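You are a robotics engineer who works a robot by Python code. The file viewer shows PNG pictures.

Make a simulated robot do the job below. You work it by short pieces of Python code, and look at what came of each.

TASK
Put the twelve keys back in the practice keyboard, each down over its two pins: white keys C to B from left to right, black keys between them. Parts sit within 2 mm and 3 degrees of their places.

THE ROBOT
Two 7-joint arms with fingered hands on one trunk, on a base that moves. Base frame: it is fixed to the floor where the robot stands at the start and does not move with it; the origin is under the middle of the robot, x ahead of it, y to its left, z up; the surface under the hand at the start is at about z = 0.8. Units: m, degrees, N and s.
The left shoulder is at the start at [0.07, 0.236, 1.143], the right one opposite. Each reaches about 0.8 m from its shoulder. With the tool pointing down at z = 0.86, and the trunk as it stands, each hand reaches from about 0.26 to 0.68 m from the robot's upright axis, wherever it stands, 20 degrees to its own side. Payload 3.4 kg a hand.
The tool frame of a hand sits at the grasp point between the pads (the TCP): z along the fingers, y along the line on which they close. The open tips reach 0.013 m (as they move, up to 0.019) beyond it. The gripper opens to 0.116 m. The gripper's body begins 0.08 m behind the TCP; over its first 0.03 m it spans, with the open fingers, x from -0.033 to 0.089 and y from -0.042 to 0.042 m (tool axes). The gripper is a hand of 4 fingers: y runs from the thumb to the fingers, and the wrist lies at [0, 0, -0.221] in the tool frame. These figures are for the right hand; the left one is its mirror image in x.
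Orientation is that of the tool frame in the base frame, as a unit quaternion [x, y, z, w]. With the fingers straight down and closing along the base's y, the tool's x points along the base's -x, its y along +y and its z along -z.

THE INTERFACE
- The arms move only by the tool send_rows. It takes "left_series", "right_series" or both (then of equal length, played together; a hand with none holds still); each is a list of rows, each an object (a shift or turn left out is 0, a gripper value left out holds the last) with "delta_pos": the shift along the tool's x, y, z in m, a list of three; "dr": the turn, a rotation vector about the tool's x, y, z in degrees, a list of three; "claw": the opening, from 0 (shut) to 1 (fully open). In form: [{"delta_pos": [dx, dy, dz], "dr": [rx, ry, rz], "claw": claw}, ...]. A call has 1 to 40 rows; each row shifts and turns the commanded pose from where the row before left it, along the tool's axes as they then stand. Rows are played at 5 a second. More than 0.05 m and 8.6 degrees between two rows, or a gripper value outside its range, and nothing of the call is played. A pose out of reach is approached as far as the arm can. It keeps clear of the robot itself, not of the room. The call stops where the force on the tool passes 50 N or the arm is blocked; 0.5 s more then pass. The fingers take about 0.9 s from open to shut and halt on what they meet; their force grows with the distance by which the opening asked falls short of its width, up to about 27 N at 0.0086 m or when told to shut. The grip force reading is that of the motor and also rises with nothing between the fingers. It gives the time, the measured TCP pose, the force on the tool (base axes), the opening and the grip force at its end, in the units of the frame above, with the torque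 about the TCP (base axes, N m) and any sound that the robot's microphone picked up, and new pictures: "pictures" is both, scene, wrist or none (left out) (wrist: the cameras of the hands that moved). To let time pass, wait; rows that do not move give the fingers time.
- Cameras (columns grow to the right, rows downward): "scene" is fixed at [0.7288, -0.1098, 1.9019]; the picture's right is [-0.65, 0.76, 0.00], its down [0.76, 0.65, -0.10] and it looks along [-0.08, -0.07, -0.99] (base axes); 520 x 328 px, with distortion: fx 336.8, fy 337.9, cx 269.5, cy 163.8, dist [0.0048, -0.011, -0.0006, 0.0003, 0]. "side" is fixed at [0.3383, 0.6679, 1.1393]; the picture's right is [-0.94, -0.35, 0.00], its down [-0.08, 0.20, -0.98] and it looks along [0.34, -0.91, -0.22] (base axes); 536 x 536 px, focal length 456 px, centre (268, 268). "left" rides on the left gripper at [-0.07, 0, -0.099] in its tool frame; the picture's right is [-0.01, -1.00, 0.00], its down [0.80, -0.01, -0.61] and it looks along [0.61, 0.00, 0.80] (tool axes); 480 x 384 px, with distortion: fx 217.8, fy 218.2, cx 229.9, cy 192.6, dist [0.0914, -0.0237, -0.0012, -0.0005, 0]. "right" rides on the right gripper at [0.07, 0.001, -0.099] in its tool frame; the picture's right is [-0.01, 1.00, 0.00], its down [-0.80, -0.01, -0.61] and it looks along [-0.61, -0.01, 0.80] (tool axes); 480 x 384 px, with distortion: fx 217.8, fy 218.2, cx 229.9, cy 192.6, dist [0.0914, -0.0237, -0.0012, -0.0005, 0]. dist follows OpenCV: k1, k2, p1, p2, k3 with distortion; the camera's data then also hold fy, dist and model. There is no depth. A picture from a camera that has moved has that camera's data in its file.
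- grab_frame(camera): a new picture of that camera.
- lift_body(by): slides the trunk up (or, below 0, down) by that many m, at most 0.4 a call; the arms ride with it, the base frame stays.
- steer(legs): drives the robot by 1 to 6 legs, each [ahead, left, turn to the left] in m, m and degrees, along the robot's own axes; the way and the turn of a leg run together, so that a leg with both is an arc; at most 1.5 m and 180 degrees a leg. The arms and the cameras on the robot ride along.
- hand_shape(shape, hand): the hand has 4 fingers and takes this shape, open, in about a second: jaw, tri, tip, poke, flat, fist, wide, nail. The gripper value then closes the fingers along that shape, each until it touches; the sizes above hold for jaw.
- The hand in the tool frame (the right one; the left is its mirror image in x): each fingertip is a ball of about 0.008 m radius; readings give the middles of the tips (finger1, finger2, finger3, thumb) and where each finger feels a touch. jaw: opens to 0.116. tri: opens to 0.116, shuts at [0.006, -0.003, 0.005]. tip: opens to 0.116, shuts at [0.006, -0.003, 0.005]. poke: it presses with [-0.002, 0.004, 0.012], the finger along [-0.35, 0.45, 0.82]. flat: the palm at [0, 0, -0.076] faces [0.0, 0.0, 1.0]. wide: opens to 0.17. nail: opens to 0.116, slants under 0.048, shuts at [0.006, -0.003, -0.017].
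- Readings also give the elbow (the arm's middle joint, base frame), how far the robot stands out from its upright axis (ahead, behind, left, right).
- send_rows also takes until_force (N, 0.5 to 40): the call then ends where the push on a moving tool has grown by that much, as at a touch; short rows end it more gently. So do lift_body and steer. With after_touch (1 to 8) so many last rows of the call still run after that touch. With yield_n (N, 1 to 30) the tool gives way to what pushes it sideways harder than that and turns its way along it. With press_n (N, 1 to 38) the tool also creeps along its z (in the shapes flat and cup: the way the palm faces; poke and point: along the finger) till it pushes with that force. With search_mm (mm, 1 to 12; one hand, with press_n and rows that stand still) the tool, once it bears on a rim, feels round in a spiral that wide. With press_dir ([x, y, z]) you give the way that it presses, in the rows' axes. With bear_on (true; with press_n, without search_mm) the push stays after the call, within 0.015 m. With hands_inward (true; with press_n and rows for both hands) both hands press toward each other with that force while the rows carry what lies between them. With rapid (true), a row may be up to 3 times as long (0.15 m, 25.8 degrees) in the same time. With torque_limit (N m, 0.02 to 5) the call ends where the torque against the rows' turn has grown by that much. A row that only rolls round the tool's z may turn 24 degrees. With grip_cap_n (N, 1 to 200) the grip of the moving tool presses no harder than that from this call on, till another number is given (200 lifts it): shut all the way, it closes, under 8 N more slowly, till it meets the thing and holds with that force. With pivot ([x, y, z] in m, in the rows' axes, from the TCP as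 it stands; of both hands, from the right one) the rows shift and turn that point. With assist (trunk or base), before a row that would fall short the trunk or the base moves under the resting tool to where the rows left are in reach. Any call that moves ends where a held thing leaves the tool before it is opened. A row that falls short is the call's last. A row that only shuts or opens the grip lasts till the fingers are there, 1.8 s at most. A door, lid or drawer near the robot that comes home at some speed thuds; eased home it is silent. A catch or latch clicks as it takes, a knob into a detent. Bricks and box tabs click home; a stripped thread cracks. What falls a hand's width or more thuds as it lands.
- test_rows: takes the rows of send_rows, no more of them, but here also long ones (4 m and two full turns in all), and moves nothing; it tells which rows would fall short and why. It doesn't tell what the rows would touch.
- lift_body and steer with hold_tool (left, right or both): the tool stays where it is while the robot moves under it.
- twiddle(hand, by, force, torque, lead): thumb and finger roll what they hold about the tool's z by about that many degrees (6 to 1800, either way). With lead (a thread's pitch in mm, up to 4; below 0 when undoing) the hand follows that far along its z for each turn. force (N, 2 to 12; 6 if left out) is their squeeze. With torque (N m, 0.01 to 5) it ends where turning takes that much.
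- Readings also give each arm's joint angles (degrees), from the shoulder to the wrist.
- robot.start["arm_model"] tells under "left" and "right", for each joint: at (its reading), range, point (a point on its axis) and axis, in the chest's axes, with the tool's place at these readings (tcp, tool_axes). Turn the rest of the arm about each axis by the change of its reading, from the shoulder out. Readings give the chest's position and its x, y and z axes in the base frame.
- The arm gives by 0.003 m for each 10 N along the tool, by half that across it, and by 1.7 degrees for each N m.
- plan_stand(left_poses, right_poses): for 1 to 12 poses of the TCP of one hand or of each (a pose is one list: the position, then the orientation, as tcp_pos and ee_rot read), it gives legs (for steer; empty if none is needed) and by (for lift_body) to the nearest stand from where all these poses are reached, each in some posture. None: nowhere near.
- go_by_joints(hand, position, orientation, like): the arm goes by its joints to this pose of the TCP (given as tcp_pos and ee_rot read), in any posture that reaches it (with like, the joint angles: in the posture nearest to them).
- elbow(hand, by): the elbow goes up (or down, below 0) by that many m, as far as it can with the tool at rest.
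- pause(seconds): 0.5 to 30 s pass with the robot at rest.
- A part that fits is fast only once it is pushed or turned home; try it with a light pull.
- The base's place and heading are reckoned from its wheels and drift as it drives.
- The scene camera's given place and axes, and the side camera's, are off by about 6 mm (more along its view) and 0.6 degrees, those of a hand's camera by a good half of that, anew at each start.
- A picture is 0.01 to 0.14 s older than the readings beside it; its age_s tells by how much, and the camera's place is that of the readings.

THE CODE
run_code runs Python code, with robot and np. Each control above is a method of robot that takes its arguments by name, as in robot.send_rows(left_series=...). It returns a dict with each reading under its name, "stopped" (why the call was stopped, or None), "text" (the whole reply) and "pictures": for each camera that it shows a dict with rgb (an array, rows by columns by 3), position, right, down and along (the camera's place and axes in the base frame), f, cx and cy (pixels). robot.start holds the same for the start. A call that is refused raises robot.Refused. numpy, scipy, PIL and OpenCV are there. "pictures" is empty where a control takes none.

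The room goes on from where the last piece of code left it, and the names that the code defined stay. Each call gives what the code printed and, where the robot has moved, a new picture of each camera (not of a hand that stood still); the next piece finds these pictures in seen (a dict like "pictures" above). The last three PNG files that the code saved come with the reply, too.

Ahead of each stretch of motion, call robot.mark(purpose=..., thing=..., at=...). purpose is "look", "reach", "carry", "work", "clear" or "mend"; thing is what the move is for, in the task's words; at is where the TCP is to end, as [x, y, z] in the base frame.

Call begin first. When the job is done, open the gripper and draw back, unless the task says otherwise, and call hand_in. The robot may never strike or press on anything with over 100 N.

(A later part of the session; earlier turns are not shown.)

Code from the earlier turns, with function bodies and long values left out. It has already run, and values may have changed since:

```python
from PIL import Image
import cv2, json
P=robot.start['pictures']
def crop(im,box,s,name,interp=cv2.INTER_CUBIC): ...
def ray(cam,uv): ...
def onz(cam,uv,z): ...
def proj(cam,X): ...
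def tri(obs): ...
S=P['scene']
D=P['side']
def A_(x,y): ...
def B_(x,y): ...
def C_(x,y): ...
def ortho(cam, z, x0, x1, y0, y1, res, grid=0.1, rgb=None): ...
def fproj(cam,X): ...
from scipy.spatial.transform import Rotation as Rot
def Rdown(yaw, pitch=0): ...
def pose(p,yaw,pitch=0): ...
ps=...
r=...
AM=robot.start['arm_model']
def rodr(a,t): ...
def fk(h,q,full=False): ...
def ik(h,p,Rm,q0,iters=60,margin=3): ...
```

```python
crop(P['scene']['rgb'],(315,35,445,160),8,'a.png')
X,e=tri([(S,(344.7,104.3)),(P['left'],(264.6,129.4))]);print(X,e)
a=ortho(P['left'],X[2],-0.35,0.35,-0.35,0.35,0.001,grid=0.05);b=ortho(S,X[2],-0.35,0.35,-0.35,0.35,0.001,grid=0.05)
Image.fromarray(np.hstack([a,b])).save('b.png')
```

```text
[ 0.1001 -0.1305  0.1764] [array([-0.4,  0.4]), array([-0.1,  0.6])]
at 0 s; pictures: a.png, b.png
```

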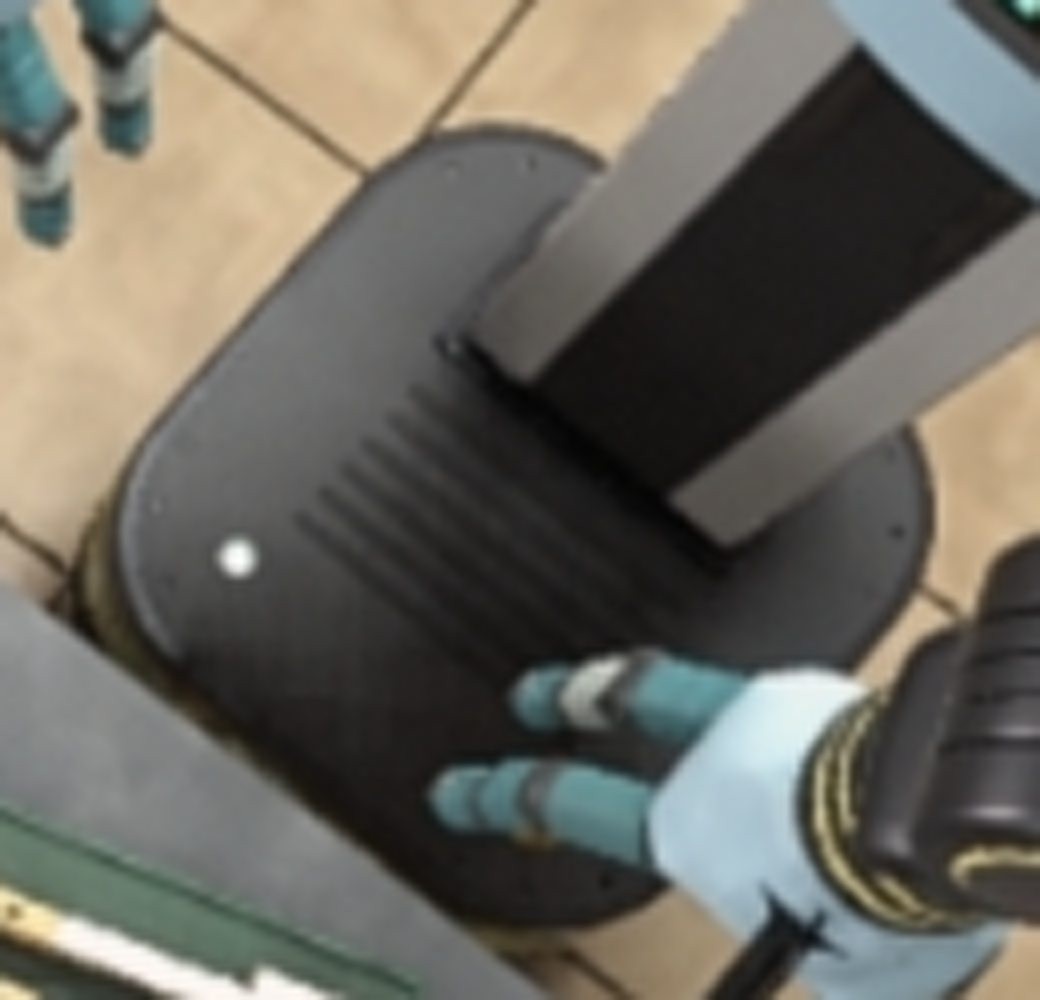

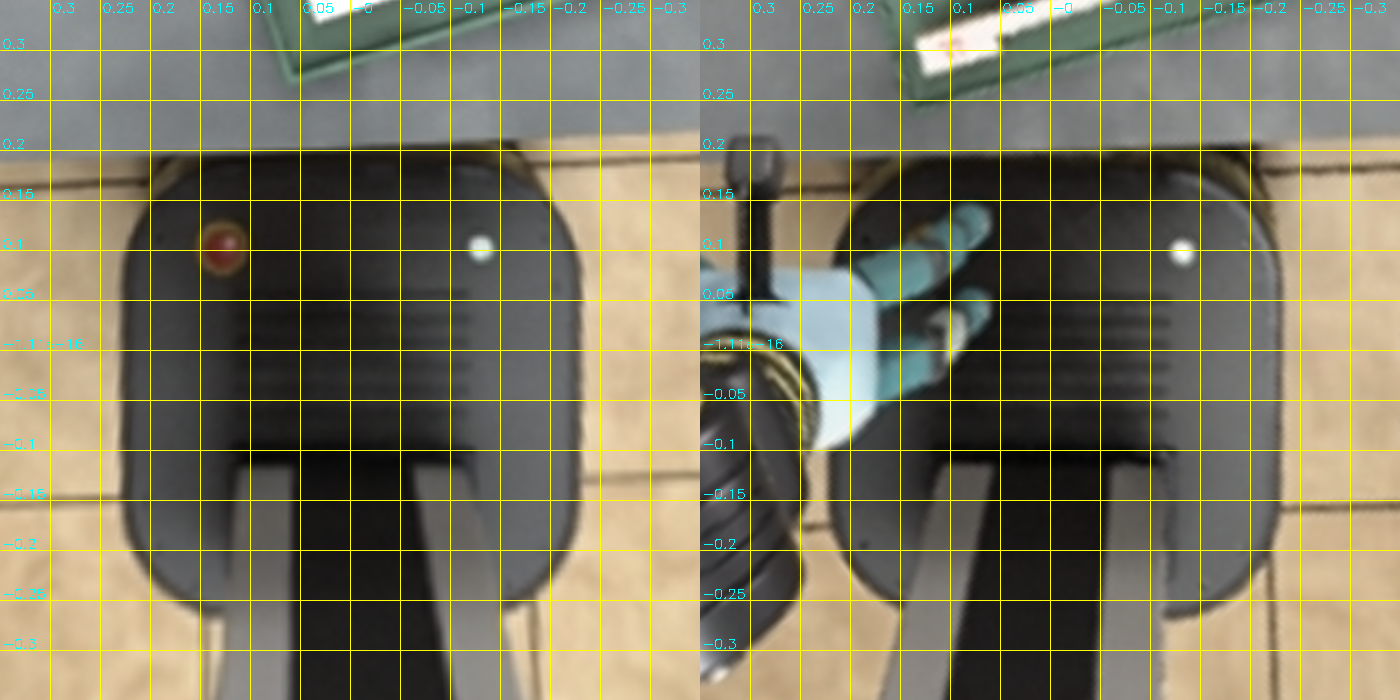

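```python
def RL(psi,pitch=0,roll=0):
    # left tool: +x (camera's view, toward the key's front) has heading psi; pitch>0 tips the +x end down
    return (Rot.from_euler('z',psi-180,degrees=True)*Rot.from_quat([0,1,0,0])*Rot.from_euler('y',-pitch,degrees=True)*Rot.from_euler('x',roll,degrees=True)).as_matrix()
print(RL(180,4))
def inchest(st,p,Rm):
    x,y,h,z=st;Rb=Rot.from_euler('z',h,degrees=True).as_matrix()
    return Rb.T@(np.array(p)-[x,y,z]),Rb.T@Rm
holes0={'F':(0.510,-0.100),'b1':(0.545,-0.097),'A':(0.580,-0.081),'b2':(0.62,-0.065),'C':(0.660,-0.050),'b3':(0.69,-0.045),'D':(0.731,-0.026),'B':(0.765,-0.020),'b4':(0.805,-0.005),'E':(0.841,0.009),'b5':(0.885,0.015),'G':(0.923,0.031)}
def chk(st):
    q=np.array(AM['left']['at'])
    T=[(k,[v[0]-(0.012 if k[0]=='b' else 0),v[1]+(0.04 if k[0]=='b' else 0)],108) for k,v in holes0.items()]+[('kC',[0.69,-0.372],180),('kB',[0.69,-0.523],180)]
    for k,xy,psi in T:
        out=[]
        for z in ((0.825,0.93) if k[0]!='k' else (0.855,0.93)):
            p,Rm=inchest(st,xy+[z],RL(psi))
            best=None
            for q0 in (q,[60,60,-70,80,-40,90,0],[20,80,-20,80,-20,90,0]):
                qq,ok=ik('left',p,Rm,q0)
                if ok: best=qq;break
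            out.append('X' if best is None else str(np.round(best).astype(int))+' ez%.2f'%(fk('left',best,True)[2][3][2]+st[3]))
        print(k,out)
chk((0.04,-0.25,-55,1.143));print()
chk((0.13,-0.10,-70,1.11))
print(onz(D,[(427,410),(515,392)],0))
```

```text
[[-0.9976  0.      0.0698]
 [ 0.      1.      0.    ]
 [-0.0698  0.     -0.9976]]
F ['[  77  141 -107  137 -102   65 -110] ez1.18', 'X']
b1 ['[  78  144 -107  129  -98   66 -121] ez1.18', 'X']
A ['[  81  133 -105  121  -96   69 -118] ez1.16', '[  93  138  -90  125  -91   94 -120] ez1.13']
b2 ['[  86  135 -106  110  -95   71 -131] ez1.15', '[  96  139  -90  114  -93   96 -132] ez1.12']
C ['[  86  123 -105  100  -91   71 -131] ez1.14', '[  93  127  -90  103  -91   93 -131] ez1.13']
b3 ['[  90  124 -107   90  -90   73 -140] ez1.14', '[  95  127  -90   94  -93   94 -140] ez1.13']
D ['[  89  111 -107   76  -85   72 -143] ez1.14', '[  93  114  -90   80  -92   92 -142] ez1.14']
B ['[  89  103 -109   63  -80   72 -149] ez1.13', '[  92  107  -89   66  -92   92 -147] ez1.14']
b4 ['[  93   93 -124   36  -64   72 -168] ez1.13', '[  94   99  -90   42  -93   92 -163] ez1.14']
E ['X', 'X']
b5 ['X', 'X']
G ['X', 'X']
kC ['[ 82  73 -92  84 -91  80 -24] ez1.13', '[ 89  74 -88  85 -90  92 -24] ez1.14']
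kB ['[ 83  40 -90  48 -91  83 -27] ez1.11', '[ 90  41 -89  50 -91  91 -26] ez1.14']

F ['X', 'X']
b1 ['X', 'X']
A ['X', 'X']
b2 ['X', 'X']
C ['[  73  144  -99  131  -92   67 -106] ez1.16', 'X']
b3 ['X', 'X']
D ['[  90  139 -102  113  -95   80 -117] ez1.10', '[ 100  139  -85  114  -92  104 -117] ez1.08']
B ['[  92  134 -101  105  -94   80 -121] ez1.10', '[  99  134  -85  105  -93  103 -122] ez1.08']
b4 ['[  96  136 -101   93  -95   83 -133] ez1.09', '[  97  135  -84   94  -95  102 -133] ez1.09']
E ['[  95  124 -102   80  -92   82 -135] ez1.09', '[  97  123  -84   81  -96  101 -135] ez1.10']
b5 ['[  99  120 -104   64  -92   83 -147] ez1.09', '[  95  119  -83   65  -98  100 -147] ez1.10']
G ['[ 100  102 -112   40  -82   80 -155] ez1.09', '[  92  103  -79   41 -100   98 -154] ez1.11']
kC ['[ 86  78 -91  96 -91  85  -2] ez1.10', '[ 94  78 -87  96 -89  96  -2] ez1.12']
kB ['[ 86  43 -91  53 -90  86 -10] ez1.10', '[ 94  43 -89  53 -90  95 -11] ez1.13']
[[ 0.3155 -1.458   0.    ]
 [-0.1063 -1.8055  0.    ]]
at 0 s; pictures: none, as the robot has not moved
```

```python
RG=np.array(AM['left']['range'])
def margin(q):
    m=np.minimum(q-RG[:,0],RG[:,1]-q);return m.min(),int(m.argmin())+1
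def bestik(p,Rm):
    best=(-1,0,None)
    for q0 in ([90,90,-100,80,-90,80,-90],[130,70,-50,90,-40,70,-60],[150,70,-20,90,-10,60,-40],[110,90,-70,90,-60,70,-80],[60,90,-120,90,-110,90,-100]):
        q,ok=ik('left',p,Rm,q0,iters=40,margin=1)
        if ok:
            m,j=margin(q)
            if m>best[0]:best=(m,j,q)
    return best
def chk2(st,names):
    T=[(k,[v[0]-(0.012 if k[0]=='b' else 0),v[1]+(0.04 if k[0]=='b' else 0)],108) for k,v in holes0.items() if k in names]+[('kC',[0.69,-0.372],180),('kB',[0.69,-0.523],180)]
    s=''
    for k,xy,psi in T:
        s+=k+':'
        for z in ((0.825,0.90) if k[0]!='k' else (0.855,0.92)):
            m,j,q=bestik(*inchest(st,xy+[z],RL(psi)));s+=' %d(j%d)'%(m,j)
        s+=' | '
    print(st,s)
n1=['F','b1','A','C','D','B'];n2=['b2','b3','b4','E','G']
for st in [(0.06,-0.36,-40,1.143),(0.09,-0.39,-30,1.143),(0.05,-0.30,-45,1.143),(0.04,-0.25,-55,1.143)]: chk2(st,n1)
for st in [(0.135,-0.14,-60,1.143),(0.135,-0.14,-60,1.10),(0.135,-0.10,-70,1.12),(0.135,-0.12,-60,1.12)]: chk2(st,n2)
```

```text
(0.06, -0.36, -40, 1.143) F: 12(j4) 7(j2) | b1: 13(j2) 8(j2) | A: 23(j2) 19(j2) | C: 31(j7) 30(j6) | D: 18(j7) 20(j7) | B: 11(j7) 13(j7) | kC: 36(j6) 31(j6) | kB: 38(j6) 27(j6) | 
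(0.09, -0.39, -30, 1.143) F: 11(j4) 8(j4) | b1: 20(j4) 17(j4) | A: 28(j4) 24(j4) | C: 32(j7) 30(j6) | D: 19(j7) 21(j7) | B: 12(j7) 14(j7) | kC: 35(j6) 31(j6) | kB: 34(j6) 27(j6) | 
(0.05, -0.3, -45, 1.143) F: 8(j4) 5(j4) | b1: 12(j2) 7(j2) | A: 23(j2) 19(j2) | C: 34(j2) 30(j6) | D: 26(j7) 27(j7) | B: 19(j7) 21(j7) | kC: 36(j6) 31(j6) | kB: 37(j6) 27(j6) | 
(0.04, -0.25, -55, 1.143) F: 5(j2) -1(j0) | b1: 3(j2) -1(j0) | A: 13(j2) 9(j2) | C: 23(j2) 20(j2) | D: 29(j7) 30(j7) | B: 23(j7) 24(j7) | kC: 36(j3) 29(j6) | kB: 34(j6) 28(j6) | 
(0.135, -0.14, -60, 1.143) b2: 3(j2) -1(j0) | b3: 10(j2) 5(j2) | b4: 25(j2) 21(j2) | E: 36(j7) 30(j6) | G: 13(j7) 18(j7) | kC: 36(j6) 30(j6) | kB: 37(j6) 27(j6) | 
(0.135, -0.14, -60, 1.1) b2: -1(j0) -1(j0) | b3: 6(j2) 5(j2) | b4: 22(j2) 21(j2) | E: 34(j2) 29(j6) | G: 17(j7) 18(j7) | kC: 29(j6) 20(j6) | kB: 29(j6) 22(j6) | 
(0.135, -0.1, -70, 1.12) b2: -1(j0) -1(j0) | b3: 1(j2) -1(j0) | b4: 12(j2) 10(j2) | E: 23(j2) 21(j2) | G: 18(j7) 20(j7) | kC: 32(j6) 22(j6) | kB: 33(j3) 25(j6) | 
(0.135, -0.12, -60, 1.12) b2: 2(j4) -1(j0) | b3: 11(j2) 8(j2) | b4: 25(j2) 23(j2) | E: 37(j2) 28(j6) | G: 19(j7) 21(j7) | kC: 32(j6) 25(j6) | kB: 31(j6) 24(j6) |
at 0 s; pictures: none, as the robot has not moved
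```

```python
def leg(cur,tgt):
    th=np.radians(tgt[2]-cur[2]);h=np.radians(cur[2])
    d=np.array([[np.cos(h),np.sin(h)],[-np.sin(h),np.cos(h)]])@(np.array(tgt[:2])-cur[:2])
    V=np.eye(2) if abs(th)<1e-6 else np.array([[np.sin(th),-(1-np.cos(th))],[1-np.cos(th),np.sin(th)]])/th
    a=np.linalg.solve(V,d);return [float(a[0]),float(a[1]),float(tgt[2]-cur[2])]
L=leg(np.array(robot.start['robot x, y, heading']),(0.06,-0.36,-40));print(L)
robot.mark(purpose='reach',thing='white key F',at=[0.435,-0.615,1.14])
last=robot.steer(legs=[L]);print(last['text'])
g=robot.grab_frame(camera='left');print(g['text']);print(g.keys())
```

```text
[0.18371849922180997, -0.3245513108816767, -40.1]
clock: 2.8
left_tcp_pos: [0.4336, -0.6156, 1.1404]
left_ee_rot: [0.342, 0.94, 0.001, -0.002]
left_ft_force: [0.0, 0.0, -0.1]
left_ft_torque: [0.01, -0.01, -0.03]
left_opening: 0.1161
left_grip_force: 0.1
left_shape: jaw
left_fingertips: [[-0.0197, 0.0669, 0.0052], [0.0182, 0.0655, 0.0049], [0.0186, -0.0666, 0.0049], [-0.019, -0.0659, 0.0041]]
left_joint angles: [110.4, 18.4, -76.8, 81.0, -72.8, 111.7, -21.8]
left_elbow: [0.495, -0.3374, 1.2422]
right_tcp_pos: [0.1681, -0.8337, 1.1134]
right_ee_rot: [0.341, 0.94, 0.002, -0.001]
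right_ft_force: [1.4, 0.0, 0.0]
right_ft_torque: [0.02, -0.04, -0.01]
right_opening: 0.1158
right_grip_force: 0.1
right_shape: jaw
right_fingertips: [[0.0188, 0.0658, 0.0054], [-0.0186, 0.0658, 0.0055], [-0.0191, -0.0655, 0.0055], [0.0199, -0.0662, 0.005]]
right_joint angles: [-3.2, 136.3, 19.4, 111.3, -42.1, 84.3, 118.5]
right_elbow: [-0.1283, -0.748, 1.3484]
trunk travel left (down, up): [-0.65, 0.29]
robot x, y, heading: [0.0577, -0.3595, -39.9]
stands out: [0.547, 0.263, 0.364, 0.497]
chest position: [0.0591, -0.3654, 1.1434]
chest axes: [[0.7677, -0.6409, -0.0028], [0.6409, 0.7677, 0.0018], [0.001, -0.0032, 1.0]]
taken
dict_keys(['stopped', 'text', 'taken', 'pictures'])
at 3 s; pictures: scene, right, left, side
```

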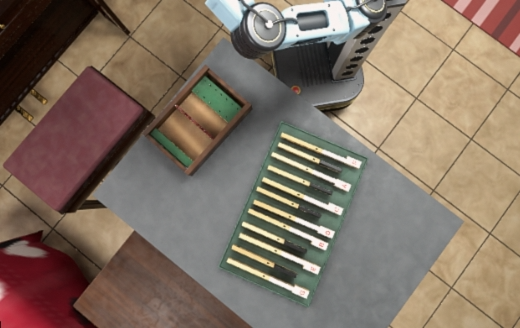

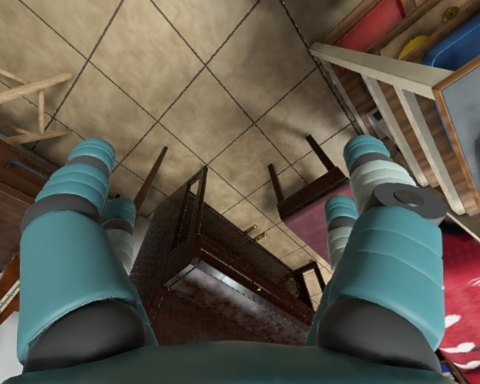

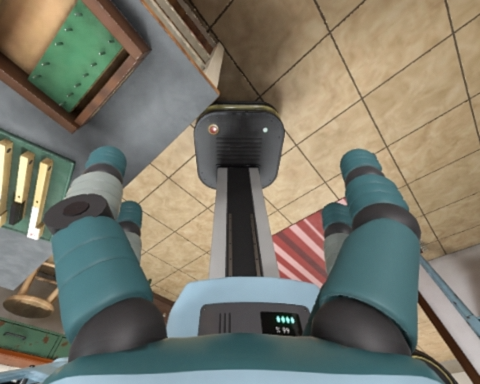

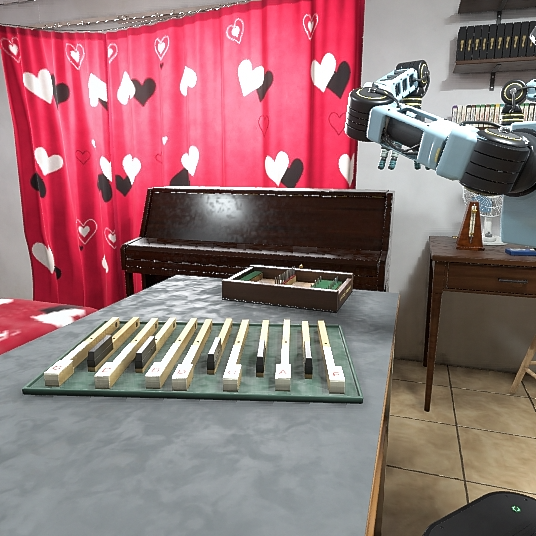

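```python
from scipy.spatial.transform import Slerp
from scipy.interpolate import PchipInterpolator
print(last['left_tcp_pos'],last['left_ee_rot'])
VIEWS=[]
def tcp(r=None):
    r=last if r is None else r
    return np.array(r['left_tcp_pos'],float),Rot.from_quat(r['left_ee_rot']).as_matrix()
def keep(cam,name,stand=1):
    c=dict(cam);c['name']=name;c['p'],c['R']=tcp();c['stand']=stand;c['tips']=np.array(last['left_fingertips']);c['opening']=last['left_opening'];VIEWS.append(c);return c
STAND=1
def snap(name):
    g=robot.grab_frame(camera='left');return keep(g['pictures']['left'],name,STAND)
c0=keep(g['pictures']['left'],'stand1')
Rc=np.array([c0['right'],c0['down'],c0['along']]).T
print('cam in tool',c0['R'].T@(c0['position']-c0['p']),'\n',(c0['R'].T@Rc).T)
def angles(Rm):
    psi=np.degrees(np.arctan2(Rm[1,0],Rm[0,0]))%360;pitch=np.degrees(np.arcsin(-Rm[2,0]))
    d=Rot.from_matrix(RL(psi,pitch).T@Rm).as_rotvec(degrees=True)
    return np.array([psi,pitch,d[0]])
def mkrows(way,vmax=0.04,wmax=7.0,claw=None,ease=True,start=None,nmin=1):
    # way: list of (pos,R); smooth path from the measured pose through them
    p0,R0=tcp() if start is None else start
    ps_=np.array([p0]+[np.array(w[0],float) for w in way]);Rs=Rot.from_matrix([R0]+[w[1] for w in way])
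    seg=[max(np.linalg.norm(ps_[i+1]-ps_[i])/vmax,np.degrees((Rs[i].inv()*Rs[i+1]).magnitude())/wmax,1e-3) for i in range(len(way))]
    t=np.r_[0,np.cumsum(seg)]
    f=PchipInterpolator(t,ps_);rv=PchipInterpolator(t,(Rs*Rs[0].inv()).as_rotvec())
    n=max(nmin,int(np.ceil(t[-1]))+(2 if ease and t[-1]>1.5 else 0))
    while True:
        w=np.ones(n)
        if ease and n>=4: w[0]=w[-1]=0.35;w[1]=w[-2]=0.75
        u=np.cumsum(w)/w.sum()*t[-1]
        rows=[];pp,RR=p0,R0;ok=True
        for i,s in enumerate(u):
            pn=f(min(s,t[-1]));Rn=(Rot.from_rotvec(rv(min(s,t[-1])))*Rs[0]).as_matrix()
            dp=RR.T@(pn-pp);dr=Rot.from_matrix(RR.T@Rn).as_rotvec(degrees=True)
            if np.linalg.norm(dp)>0.0495 or np.linalg.norm(dr)>8.5: ok=False;break
            row={'delta_pos':[float(v) for v in dp],'dr':[float(v) for v in dr]}
            if claw is not None: row['claw']=float(claw)
            rows.append(row);pp,RR=pn,Rn
        if ok:return rows
        n+=1
def brief(r=None):
    r=last if r is None else r
    p,Rm=tcp(r)
    print('t',r['clock'],'p',p,'ang',np.round(angles(Rm),2),'F',r['left_ft_force'],'T',r['left_ft_torque'],'open',r['left_opening'],'grip',r['left_grip_force'],'stopped',r['stopped'])
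    ex=[l for l in r['text'].split('\n') if not l.startswith(('clock','left_tcp','left_ee','left_ft_force:','left_ft_torque:','left_open','left_grip','left_shape','left_fingertips','left_elbow','right_','trunk','robot x','stands','chest'))]
    print('   ',' | '.join(ex))
def send(rows,**kw):
    global last
    last=robot.send_rows(left_series=rows,**kw);brief();return last
def go(way,vmax=0.04,wmax=7.0,claw=None,ease=True,nmin=1,**kw):
    return send(mkrows(way,vmax,wmax,claw,ease,nmin=nmin),**kw)
rows=mkrows([([0.57,-0.57,1.05],RL(140)),([0.68,-0.48,0.97],RL(138))])
print(len(rows),robot.test_rows(left_series=rows)['text'])
```

```text
[0.4336, -0.6156, 1.1404] [0.342, 0.94, 0.001, -0.002]
cam in tool [-0.0705 -0.0008 -0.0998] 
 [[-0.0116 -1.      0.0009]
 [ 0.7954 -0.0099 -0.6061]
 [ 0.6061 -0.0063  0.7954]]
11 every row is in reach
left fingertips at the last pose, as now bent (base frame): [[0.739, -0.441, 0.966], [0.71, -0.415, 0.966], [0.622, -0.514, 0.966], [0.65, -0.539, 0.966]]
at 3 s; pictures: scene, side
```

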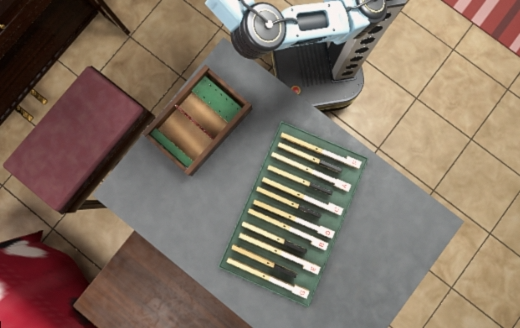

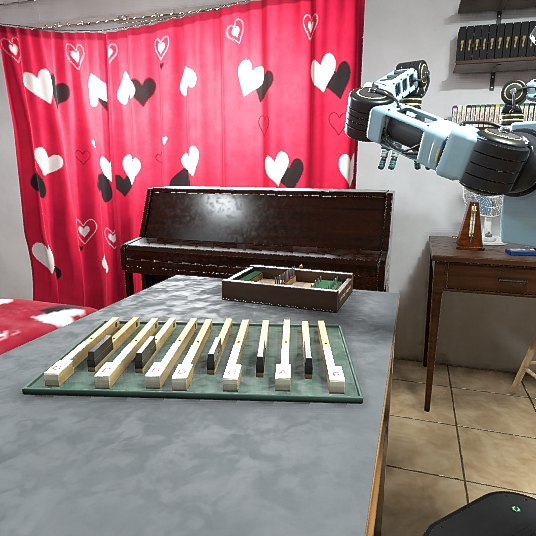

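```python
robot.mark(purpose='reach',thing='white key F',at=[0.51,-0.10,0.90])
send(rows,pictures='wrist')
ca=keep(last['pictures']['left'],'kb0a')
c=snap('kb0')
def camtool(c):
    Rc=np.array([c['right'],c['down'],c['along']]).T
    return c['R'].T@(c['position']-c['p']),(c['R'].T@Rc)
for cc in (ca,c): print(cc['position'],cc['age_s'],camtool(cc)[0],camtool(cc)[1].T.ravel())
print(np.abs(ca['rgb'].astype(int)-c['rgb']).mean())
crop(c['rgb'],(0,0,480,384),3,'a.png')
```

```text
t 6.3 p [ 0.68   -0.4788  0.9704] ang [138.06   0.32  -0.12] F [0.2, -0.3, 0.0] T [0.0, 0.0, -0.01] open 0.1161 grip 0.0 stopped None
    left_joint angles: [101.3, 49.2, -98.4, 77.4, -83.2, 91.5, -64.5] | left joints allow a turn about the tool's z of: [100.0, -240.0]
[ 0.731  -0.526   1.0691] 0.023 [-0.07   -0.0008 -0.0983] [-0.0075 -1.      0.0008  0.7948 -0.0064 -0.6069  0.6069 -0.004   0.7948]
[ 0.731  -0.526   1.0691] 0.023 [-0.07   -0.0008 -0.0983] [-0.0075 -1.      0.0008  0.7948 -0.0064 -0.6069  0.6069 -0.004   0.7948]
5.429387297453704
at 6 s; pictures: scene, left, side, a.png
```

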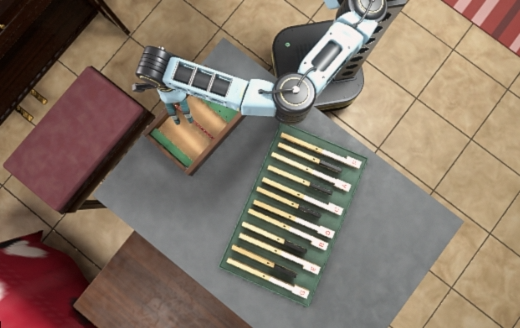

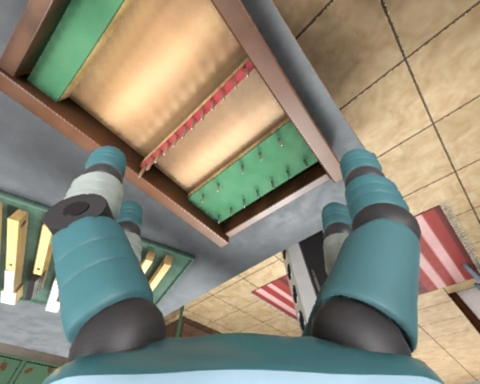

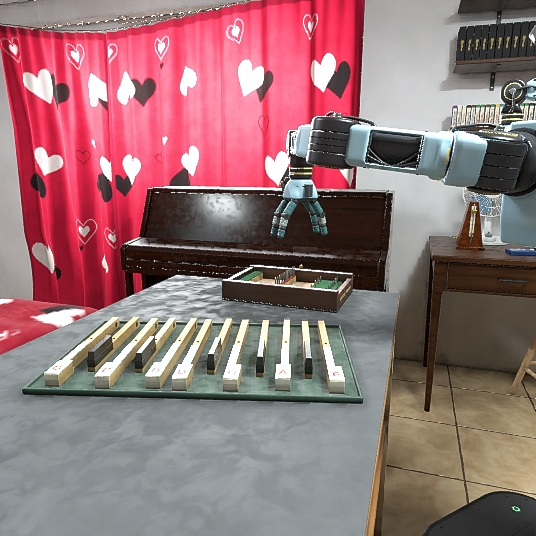

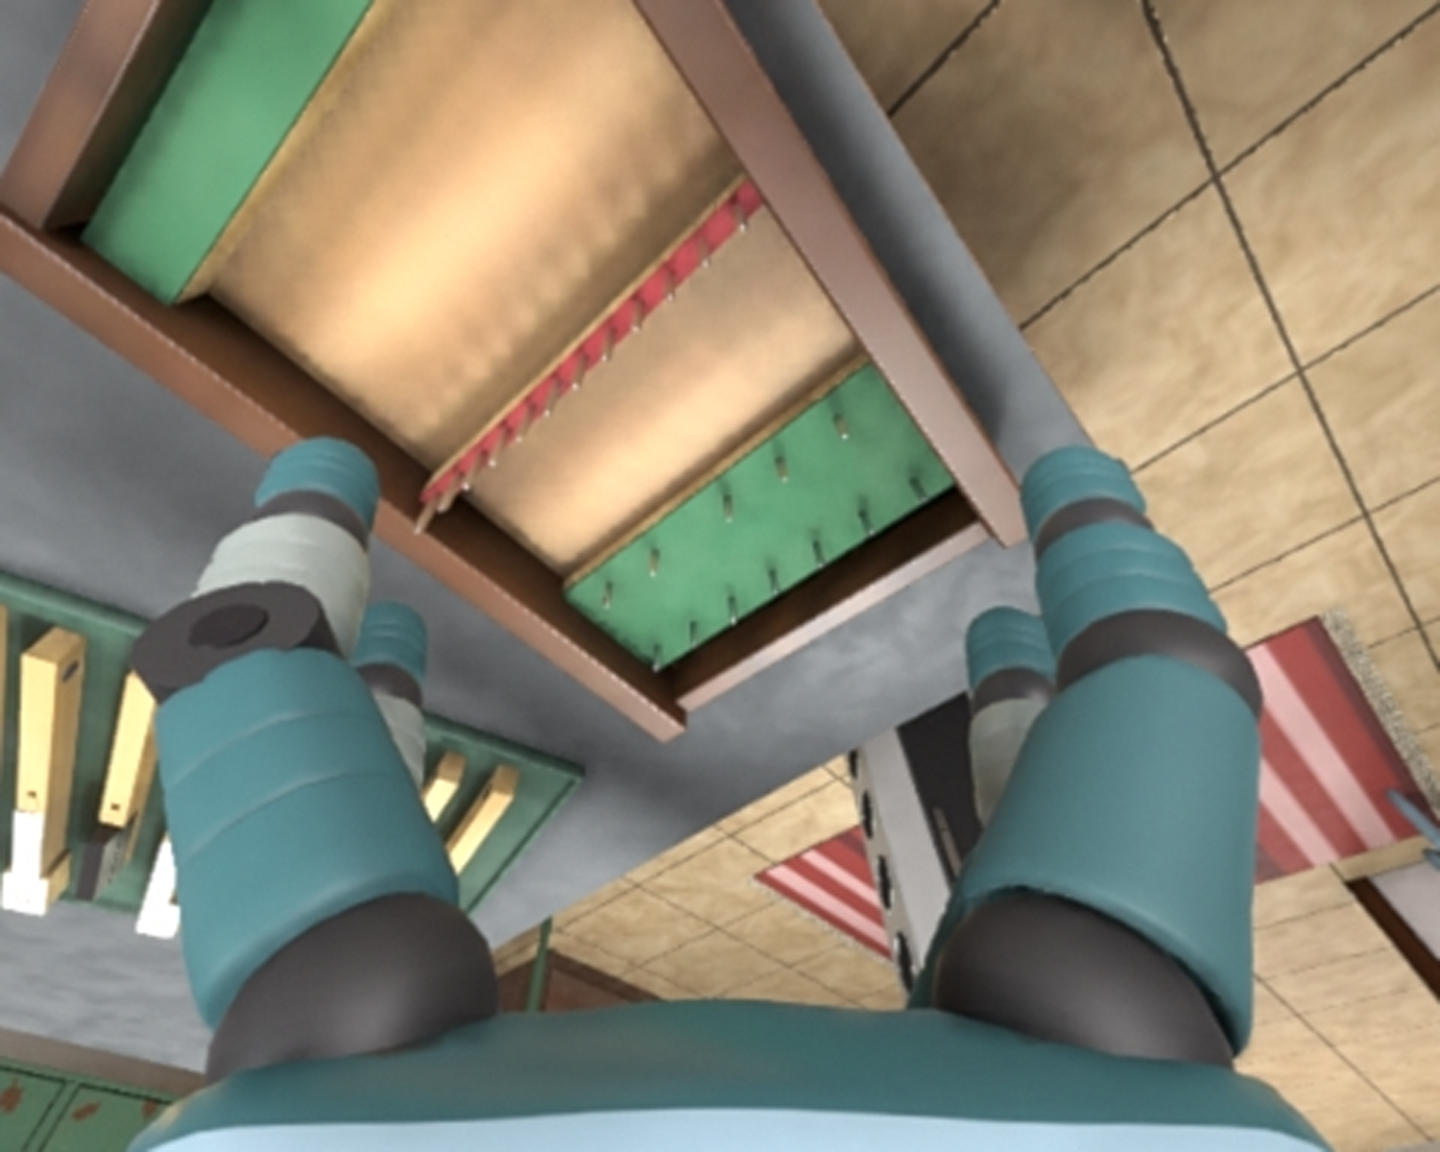

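```python
import time
def grabs(cam,n):
    L=[robot.grab_frame(camera=cam)['pictures'][cam] for i in range(n)]
    c=dict(L[-1]);c['rgb']=np.clip(np.mean([l['rgb'].astype(float) for l in L],0)+.5,0,255).astype(np.uint8)
    return c,L
t0=time.time();cm,L=grabs('left',6);print(time.time()-t0)
for l in L: print(l['rgb'].mean(),np.abs(l['rgb'].astype(float)-L[0]['rgb']).mean(),l['position'],l['along'])
VIEWS[:]=[v for v in VIEWS if v['name']=='stand1']
def snap(name,n=4):
    c,L=grabs('left',n);return keep(c,name,STAND)
c=keep(cm,'kb0',1)
def zoom(im,box,s,name,step=10):
    x0,y0,x1,y1=box
    o=cv2.resize(im[y0:y1,x0:x1],None,fx=s,fy=s,interpolation=cv2.INTER_LANCZOS4)
    o=np.ascontiguousarray(o)
    for x in range(-(-x0//step)*step,x1,step):
        X=int((x-x0+.5)*s);cv2.line(o,(X,0),(X,8),(255,255,0),1);cv2.putText(o,str(x),(X-12,20),0,.4,(0,255,255),1)
    for y in range(-(-y0//step)*step,y1,step):
        Y=int((y-y0+.5)*s);cv2.line(o,(0,Y),(8,Y),(255,255,0),1);cv2.putText(o,str(y),(10,Y+4),0,.4,(0,255,255),1)
    if name: Image.fromarray(o).save(name)
    return o
zoom(c['rgb'],(130,50,270,190),9,'a.png');zoom(c['rgb'],(180,110,350,255),8,'b.png');
```

```text
3.5466861724853516
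121.96802119502316 0.0 [ 0.731  -0.526   1.0691] [-0.4496  0.401  -0.7982]
127.09884620949074 5.135743995949074 [ 0.731  -0.526   1.0691] [-0.4496  0.401  -0.7982]
120.6565502025463 1.4479365596064815 [ 0.731  -0.526   1.0691] [-0.4496  0.401  -0.7982]
120.68163700810184 1.428271484375 [ 0.731  -0.526   1.0691] [-0.4496  0.401  -0.7982]
121.17683919270833 1.0799225983796297 [ 0.731  -0.526   1.0691] [-0.4496  0.401  -0.7982]
118.984912109375 2.9997214988425926 [ 0.731  -0.526   1.0691] [-0.4496  0.401  -0.7982]
at 6 s; pictures: a.png, b.png
```

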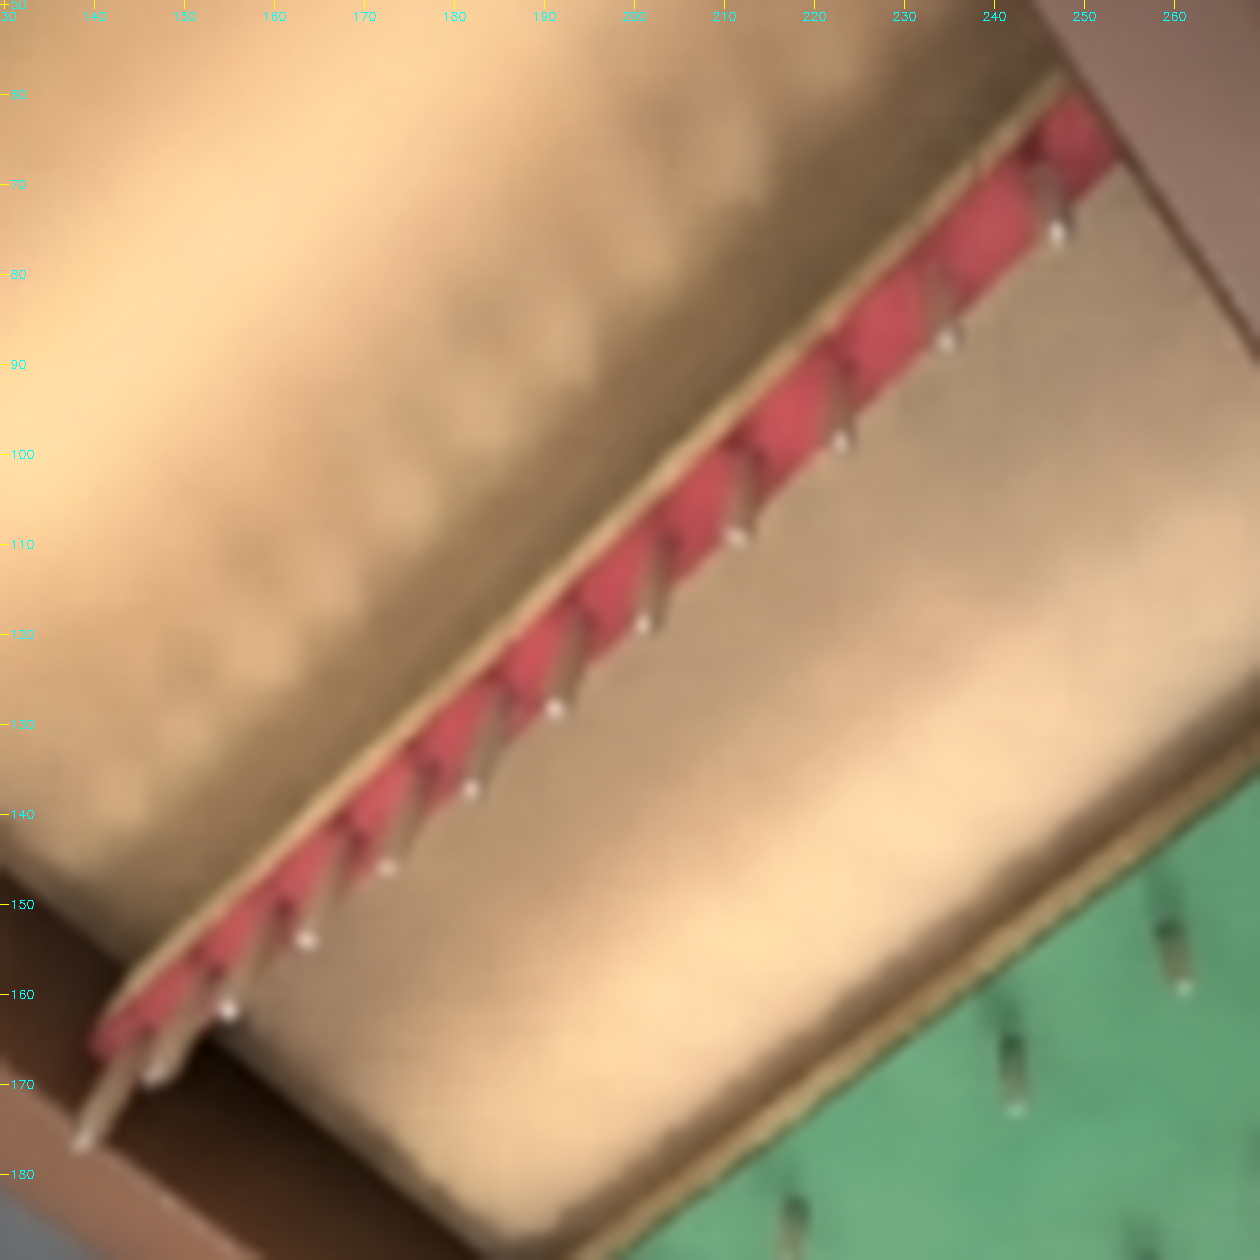

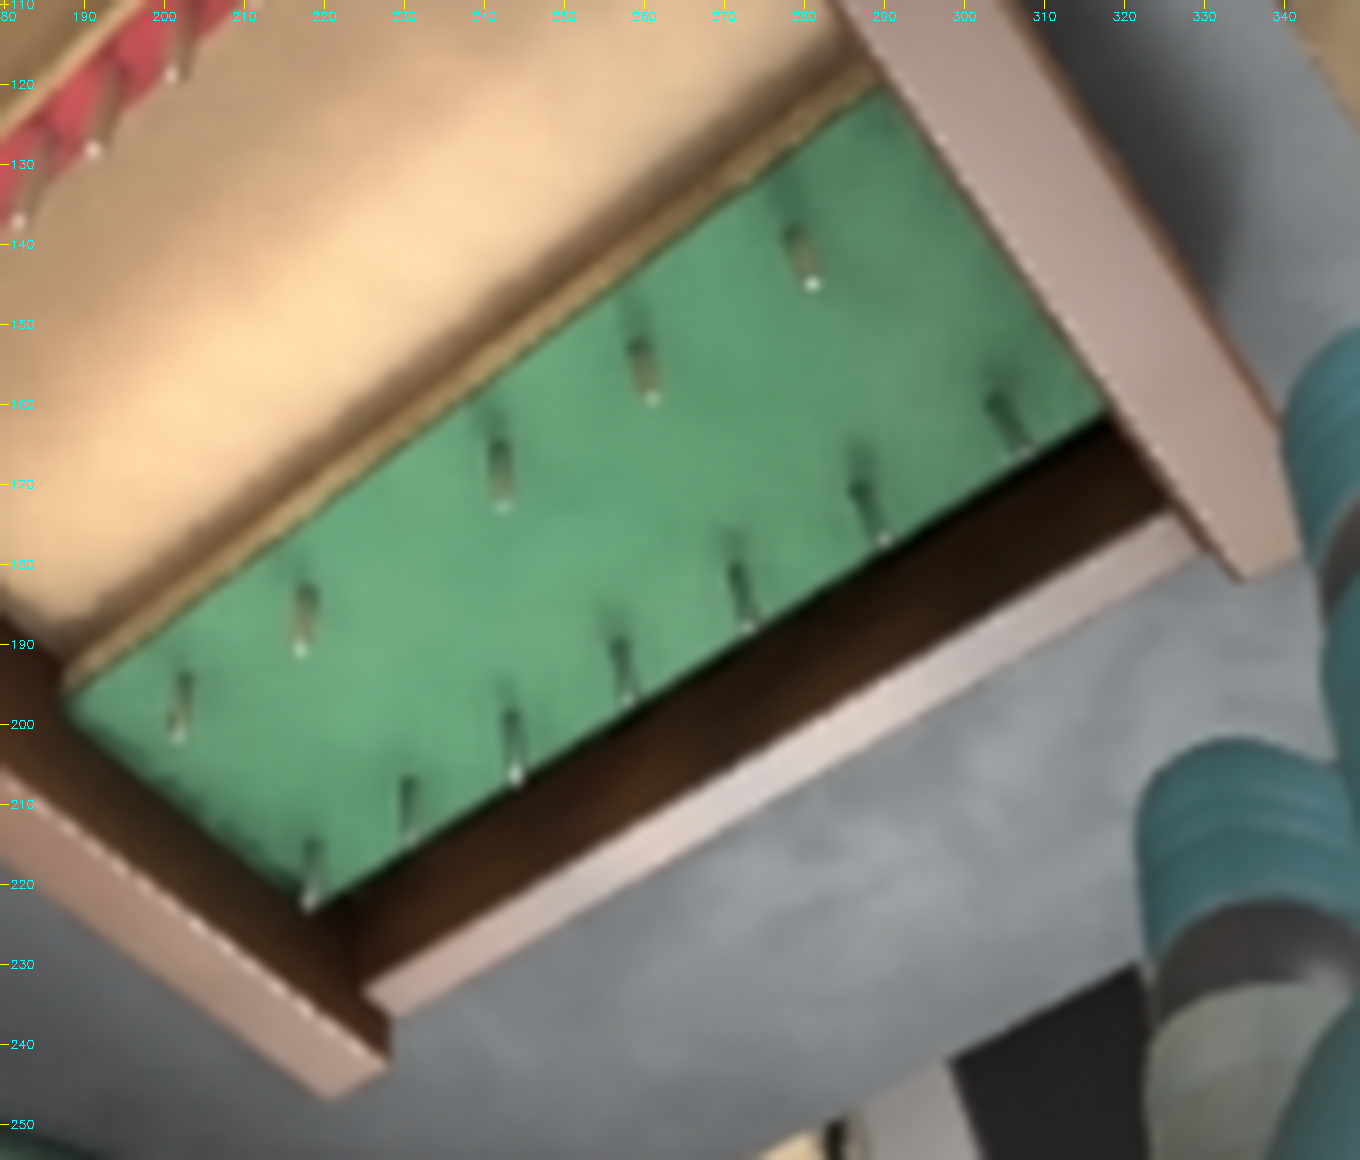

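```python
from scipy.optimize import least_squares
za=lambda x,y:(130+x/9-.5,50+y/9-.5)
zb=lambda x,y:(180+x/8-.5,110+y/8-.5)
zr=lambda x,y:(90+x/8-.5,150+y/8-.5)
zs=lambda x,y:(210+x/10-.5,255+y/10-.5)
kb0=VIEWS[1]
bt=[za(*p) for p in [(83,1143),(152,1078),(228,1010),(306,939),(388,867),(471,790),(555,708),(643,624),(738,538),(840,441),(947,342),(1057,233)]]
bb=[za(*p) for p in [(135,1030),(205,970),(272,908),(348,838),(422,772),(500,695),(578,625),(660,545),(745,452),(840,362),(935,272),(1037,160)]]
kt=[zb(*p) for p in [(179,738),(301,650),(504,506),(653,398),(812,284)]]
kb_=[zb(*p) for p in [(184,682),(307,594),(500,447),(639,347),(797,235)]]
wt=[zb(*p) for p in [(309,906),(412,843),(516,775),(629,702),(750,628),(884,540),(1022,452)]]
wb=[zb(*p) for p in [(314,850),(409,785),(512,715),(620,645),(738,570),(861,488),(998,402)]]
R0=P['right']
rwt=[zr(*p) for p in [(820,320),(724,323),(633,324),(541,320),(444,323),(353,320),(256,323)]]
rwb=[zr(*p) for p in [(824,290),(733,290),(642,289),(551,289),(460,289),(369,289),(277,290)]]
rkt=[zr(*p) for p in [(802,447),(692,452),(541,452),(438,452)]]
rkb=[zr(*p) for p in [(808,414),(704,415),(552,415),(457,416)]]
rbt=[zr(*p) for p in [(870,695),(822,696),(773,697),(724,699),(676,699),(628,700),(580,700),(532,706),(487,702),(440,703),(388,707)]]
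for nm,a,b in [('wt',wt,rwt),('wb',wb,rwb),('kt',kt,rkt),('kb',kb_,rkb),('bt',bt,rbt)]:
    print(nm)
    for u,v in zip(a,b):
        X,e=tri([(kb0,u),(R0,v)]);print('  ',X,e)
print(tri([(kb0,zb(330,1100)),(R0,zr(918,213))]),tri([(kb0,zb(388,1068)),(R0,zr(857,220))]))
for nm,a,z in [('bt',bt,0.86),('wt',wt,0.84),('kt',kt,0.84)]:
    X=onz(kb0,a,z);print(nm,X[:,0],np.diff(X[:,1])*1000)
```

```text
wt
   [ 0.5822 -0.371   0.8544] [array([-0.4,  0.1]), array([-0.2, -0.1])]
   [ 0.5822 -0.395   0.8556] [array([-0.2,  0.1]), array([-0.1, -0.1])]
   [ 0.5823 -0.4177  0.8558] [array([-0.1,  0. ]), array([-0., -0.])]
   [ 0.5816 -0.4404  0.8551] [array([ 0.2, -0. ]), array([0.1, 0.1])]
   [ 0.5816 -0.4635  0.8565] [array([ 0.7, -0.1]), array([0.4, 0.1])]
   [ 0.5811 -0.4863  0.8553] [array([ 0.6, -0.1]), array([0.3, 0.1])]
   [ 0.5813 -0.5089  0.8563] [array([ 1.2, -0.1]), array([0.7, 0.1])]
wb
   [ 0.5824 -0.3717  0.8411] [array([-0.3,  0.1]), array([-0.2, -0.1])]
   [ 0.5825 -0.395   0.8411] [array([0., 0.]), array([0., 0.])]
   [ 0.5823 -0.4183  0.8408] [array([ 0.2, -0. ]), array([0.1, 0.1])]
   [ 0.5821 -0.4412  0.8412] [array([ 0.5, -0.1]), array([0.3, 0.1])]
   [ 0.5817 -0.464   0.8416] [array([ 0.7, -0.1]), array([0.4, 0.1])]
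   [ 0.5815 -0.4866  0.8416] [array([ 1. , -0.1]), array([0.6, 0.2])]
   [ 0.5812 -0.5092  0.8423] [array([ 1.1, -0.1]), array([0.6, 0.1])]
kt
   [ 0.6236 -0.381   0.8552] [array([-0.9,  0.3]), array([-0.5, -0.3])]
   [ 0.6241 -0.4094  0.8571] [array([-0.3,  0.1]), array([-0.1, -0.1])]
   [ 0.6235 -0.449   0.8574] [array([-0.1,  0. ]), array([-0.1, -0. ])]
   [ 0.6232 -0.4754  0.8575] [array([ 0.2, -0. ]), array([0.1, 0. ])]
kb
   [ 0.6241 -0.3812  0.841 ] [array([-0.6,  0.2]), array([-0.3, -0.2])]
   [ 0.6238 -0.4092  0.8418] [array([-0.4,  0.1]), array([-0.2, -0.1])]
   [ 0.6237 -0.4498  0.8418] [array([ 0.2, -0. ]), array([0.1, 0.1])]
   [ 0.6233 -0.4751  0.8423] [array([ 0.2, -0. ]), array([0.1, 0. ])]
bt
   [ 0.7009 -0.3681  0.8736] [array([-1.7,  0.5]), array([-0.5, -0.5])]
   [ 0.7009 -0.3818  0.8739] [array([-1.6,  0.4]), array([-0.5, -0.5])]
   [ 0.7007 -0.3957  0.8743] [array([-1.6,  0.4]), array([-0.5, -0.5])]
   [ 0.7006 -0.4096  0.8749] [array([-1.6,  0.4]), array([-0.5, -0.4])]
   [ 0.7002 -0.4231  0.8751] [array([-1.6,  0.4]), array([-0.5, -0.4])]
   [ 0.7001 -0.4365  0.8755] [array([-1.5,  0.3]), array([-0.5, -0.3])]
   [ 0.7001 -0.4497  0.8755] [array([-1.2,  0.3]), array([-0.4, -0.2])]
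   [ 0.7003 -0.4629  0.8772] [array([-1.3,  0.3]), array([-0.5, -0.2])]
   [ 0.6996 -0.4754  0.8762] [array([-1. ,  0.2]), array([-0.4, -0.2])]
   [ 0.6995 -0.4884  0.8764] [array([-1.1,  0.3]), array([-0.4, -0.2])]
   [ 0.6992 -0.5016  0.8781] [array([-0.6,  0.2]), array([-0.2, -0.1])]
(array([ 0.5466, -0.3429,  0.8592]), [array([-0.5,  0.2]), array([-0.4, -0.2])]) (array([ 0.5475, -0.3577,  0.8606]), [array([-0.7,  0.2]), array([-0.5, -0.3])])
bt [0.6979 0.6979 0.6977 0.6975 0.697  0.6969 0.697  0.6969 0.6965 0.6963 0.6959 0.696 ] [-14.2436 -14.6119 -14.4699 -14.2587 -14.1381 -13.9383 -13.6798 -13.6282 -14.0957 -13.7095 -13.5745]
wt [0.5719 0.5712 0.5712 0.5712 0.5705 0.5707 0.5706] [-24.5196 -24.0052 -24.3158 -23.7836 -25.0506 -23.4744]
kt [0.6155 0.6153 0.6146 0.6144 0.614 ] [-28.3496 -42.4443 -28.1817 -27.1757]
at 6 s; pictures: none, as the robot has not moved
```

```python
rows=mkrows([([0.63,-0.33,0.955],RL(122)),([0.55,-0.19,0.93],RL(108))])
print(robot.test_rows(left_series=rows)['text'])
send(rows)
c=snap('tray0');print(camtool(c)[0],camtool(c)[1].T.ravel())
zoom(c['rgb'],(0,0,480,384),3,'a.png',20);
```

```text
every row is in reach
left fingertips at the last pose, as now bent (base frame): [[0.618, -0.186, 0.926], [0.607, -0.15, 0.926], [0.481, -0.191, 0.926], [0.493, -0.227, 0.926]]
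t 9.0 p [ 0.5508 -0.189   0.9321] ang [108.39  -0.     0.  ] F [0.0, -0.2, -0.6] T [-0.02, 0.01, -0.02] open 0.1161 grip 0.0 stopped None
    left_joint angles: [103.6, 118.9, -97.0, 132.0, -91.7, 97.9, -108.4] | left joints allow a turn about the tool's z of: [60.0, -280.0]
[-0.0698 -0.0017 -0.0984] [-0.0073 -0.9999  0.0015  0.7958 -0.0068 -0.6055  0.6055 -0.0032  0.7959]
at 9 s; pictures: scene, left, side, a.png
```

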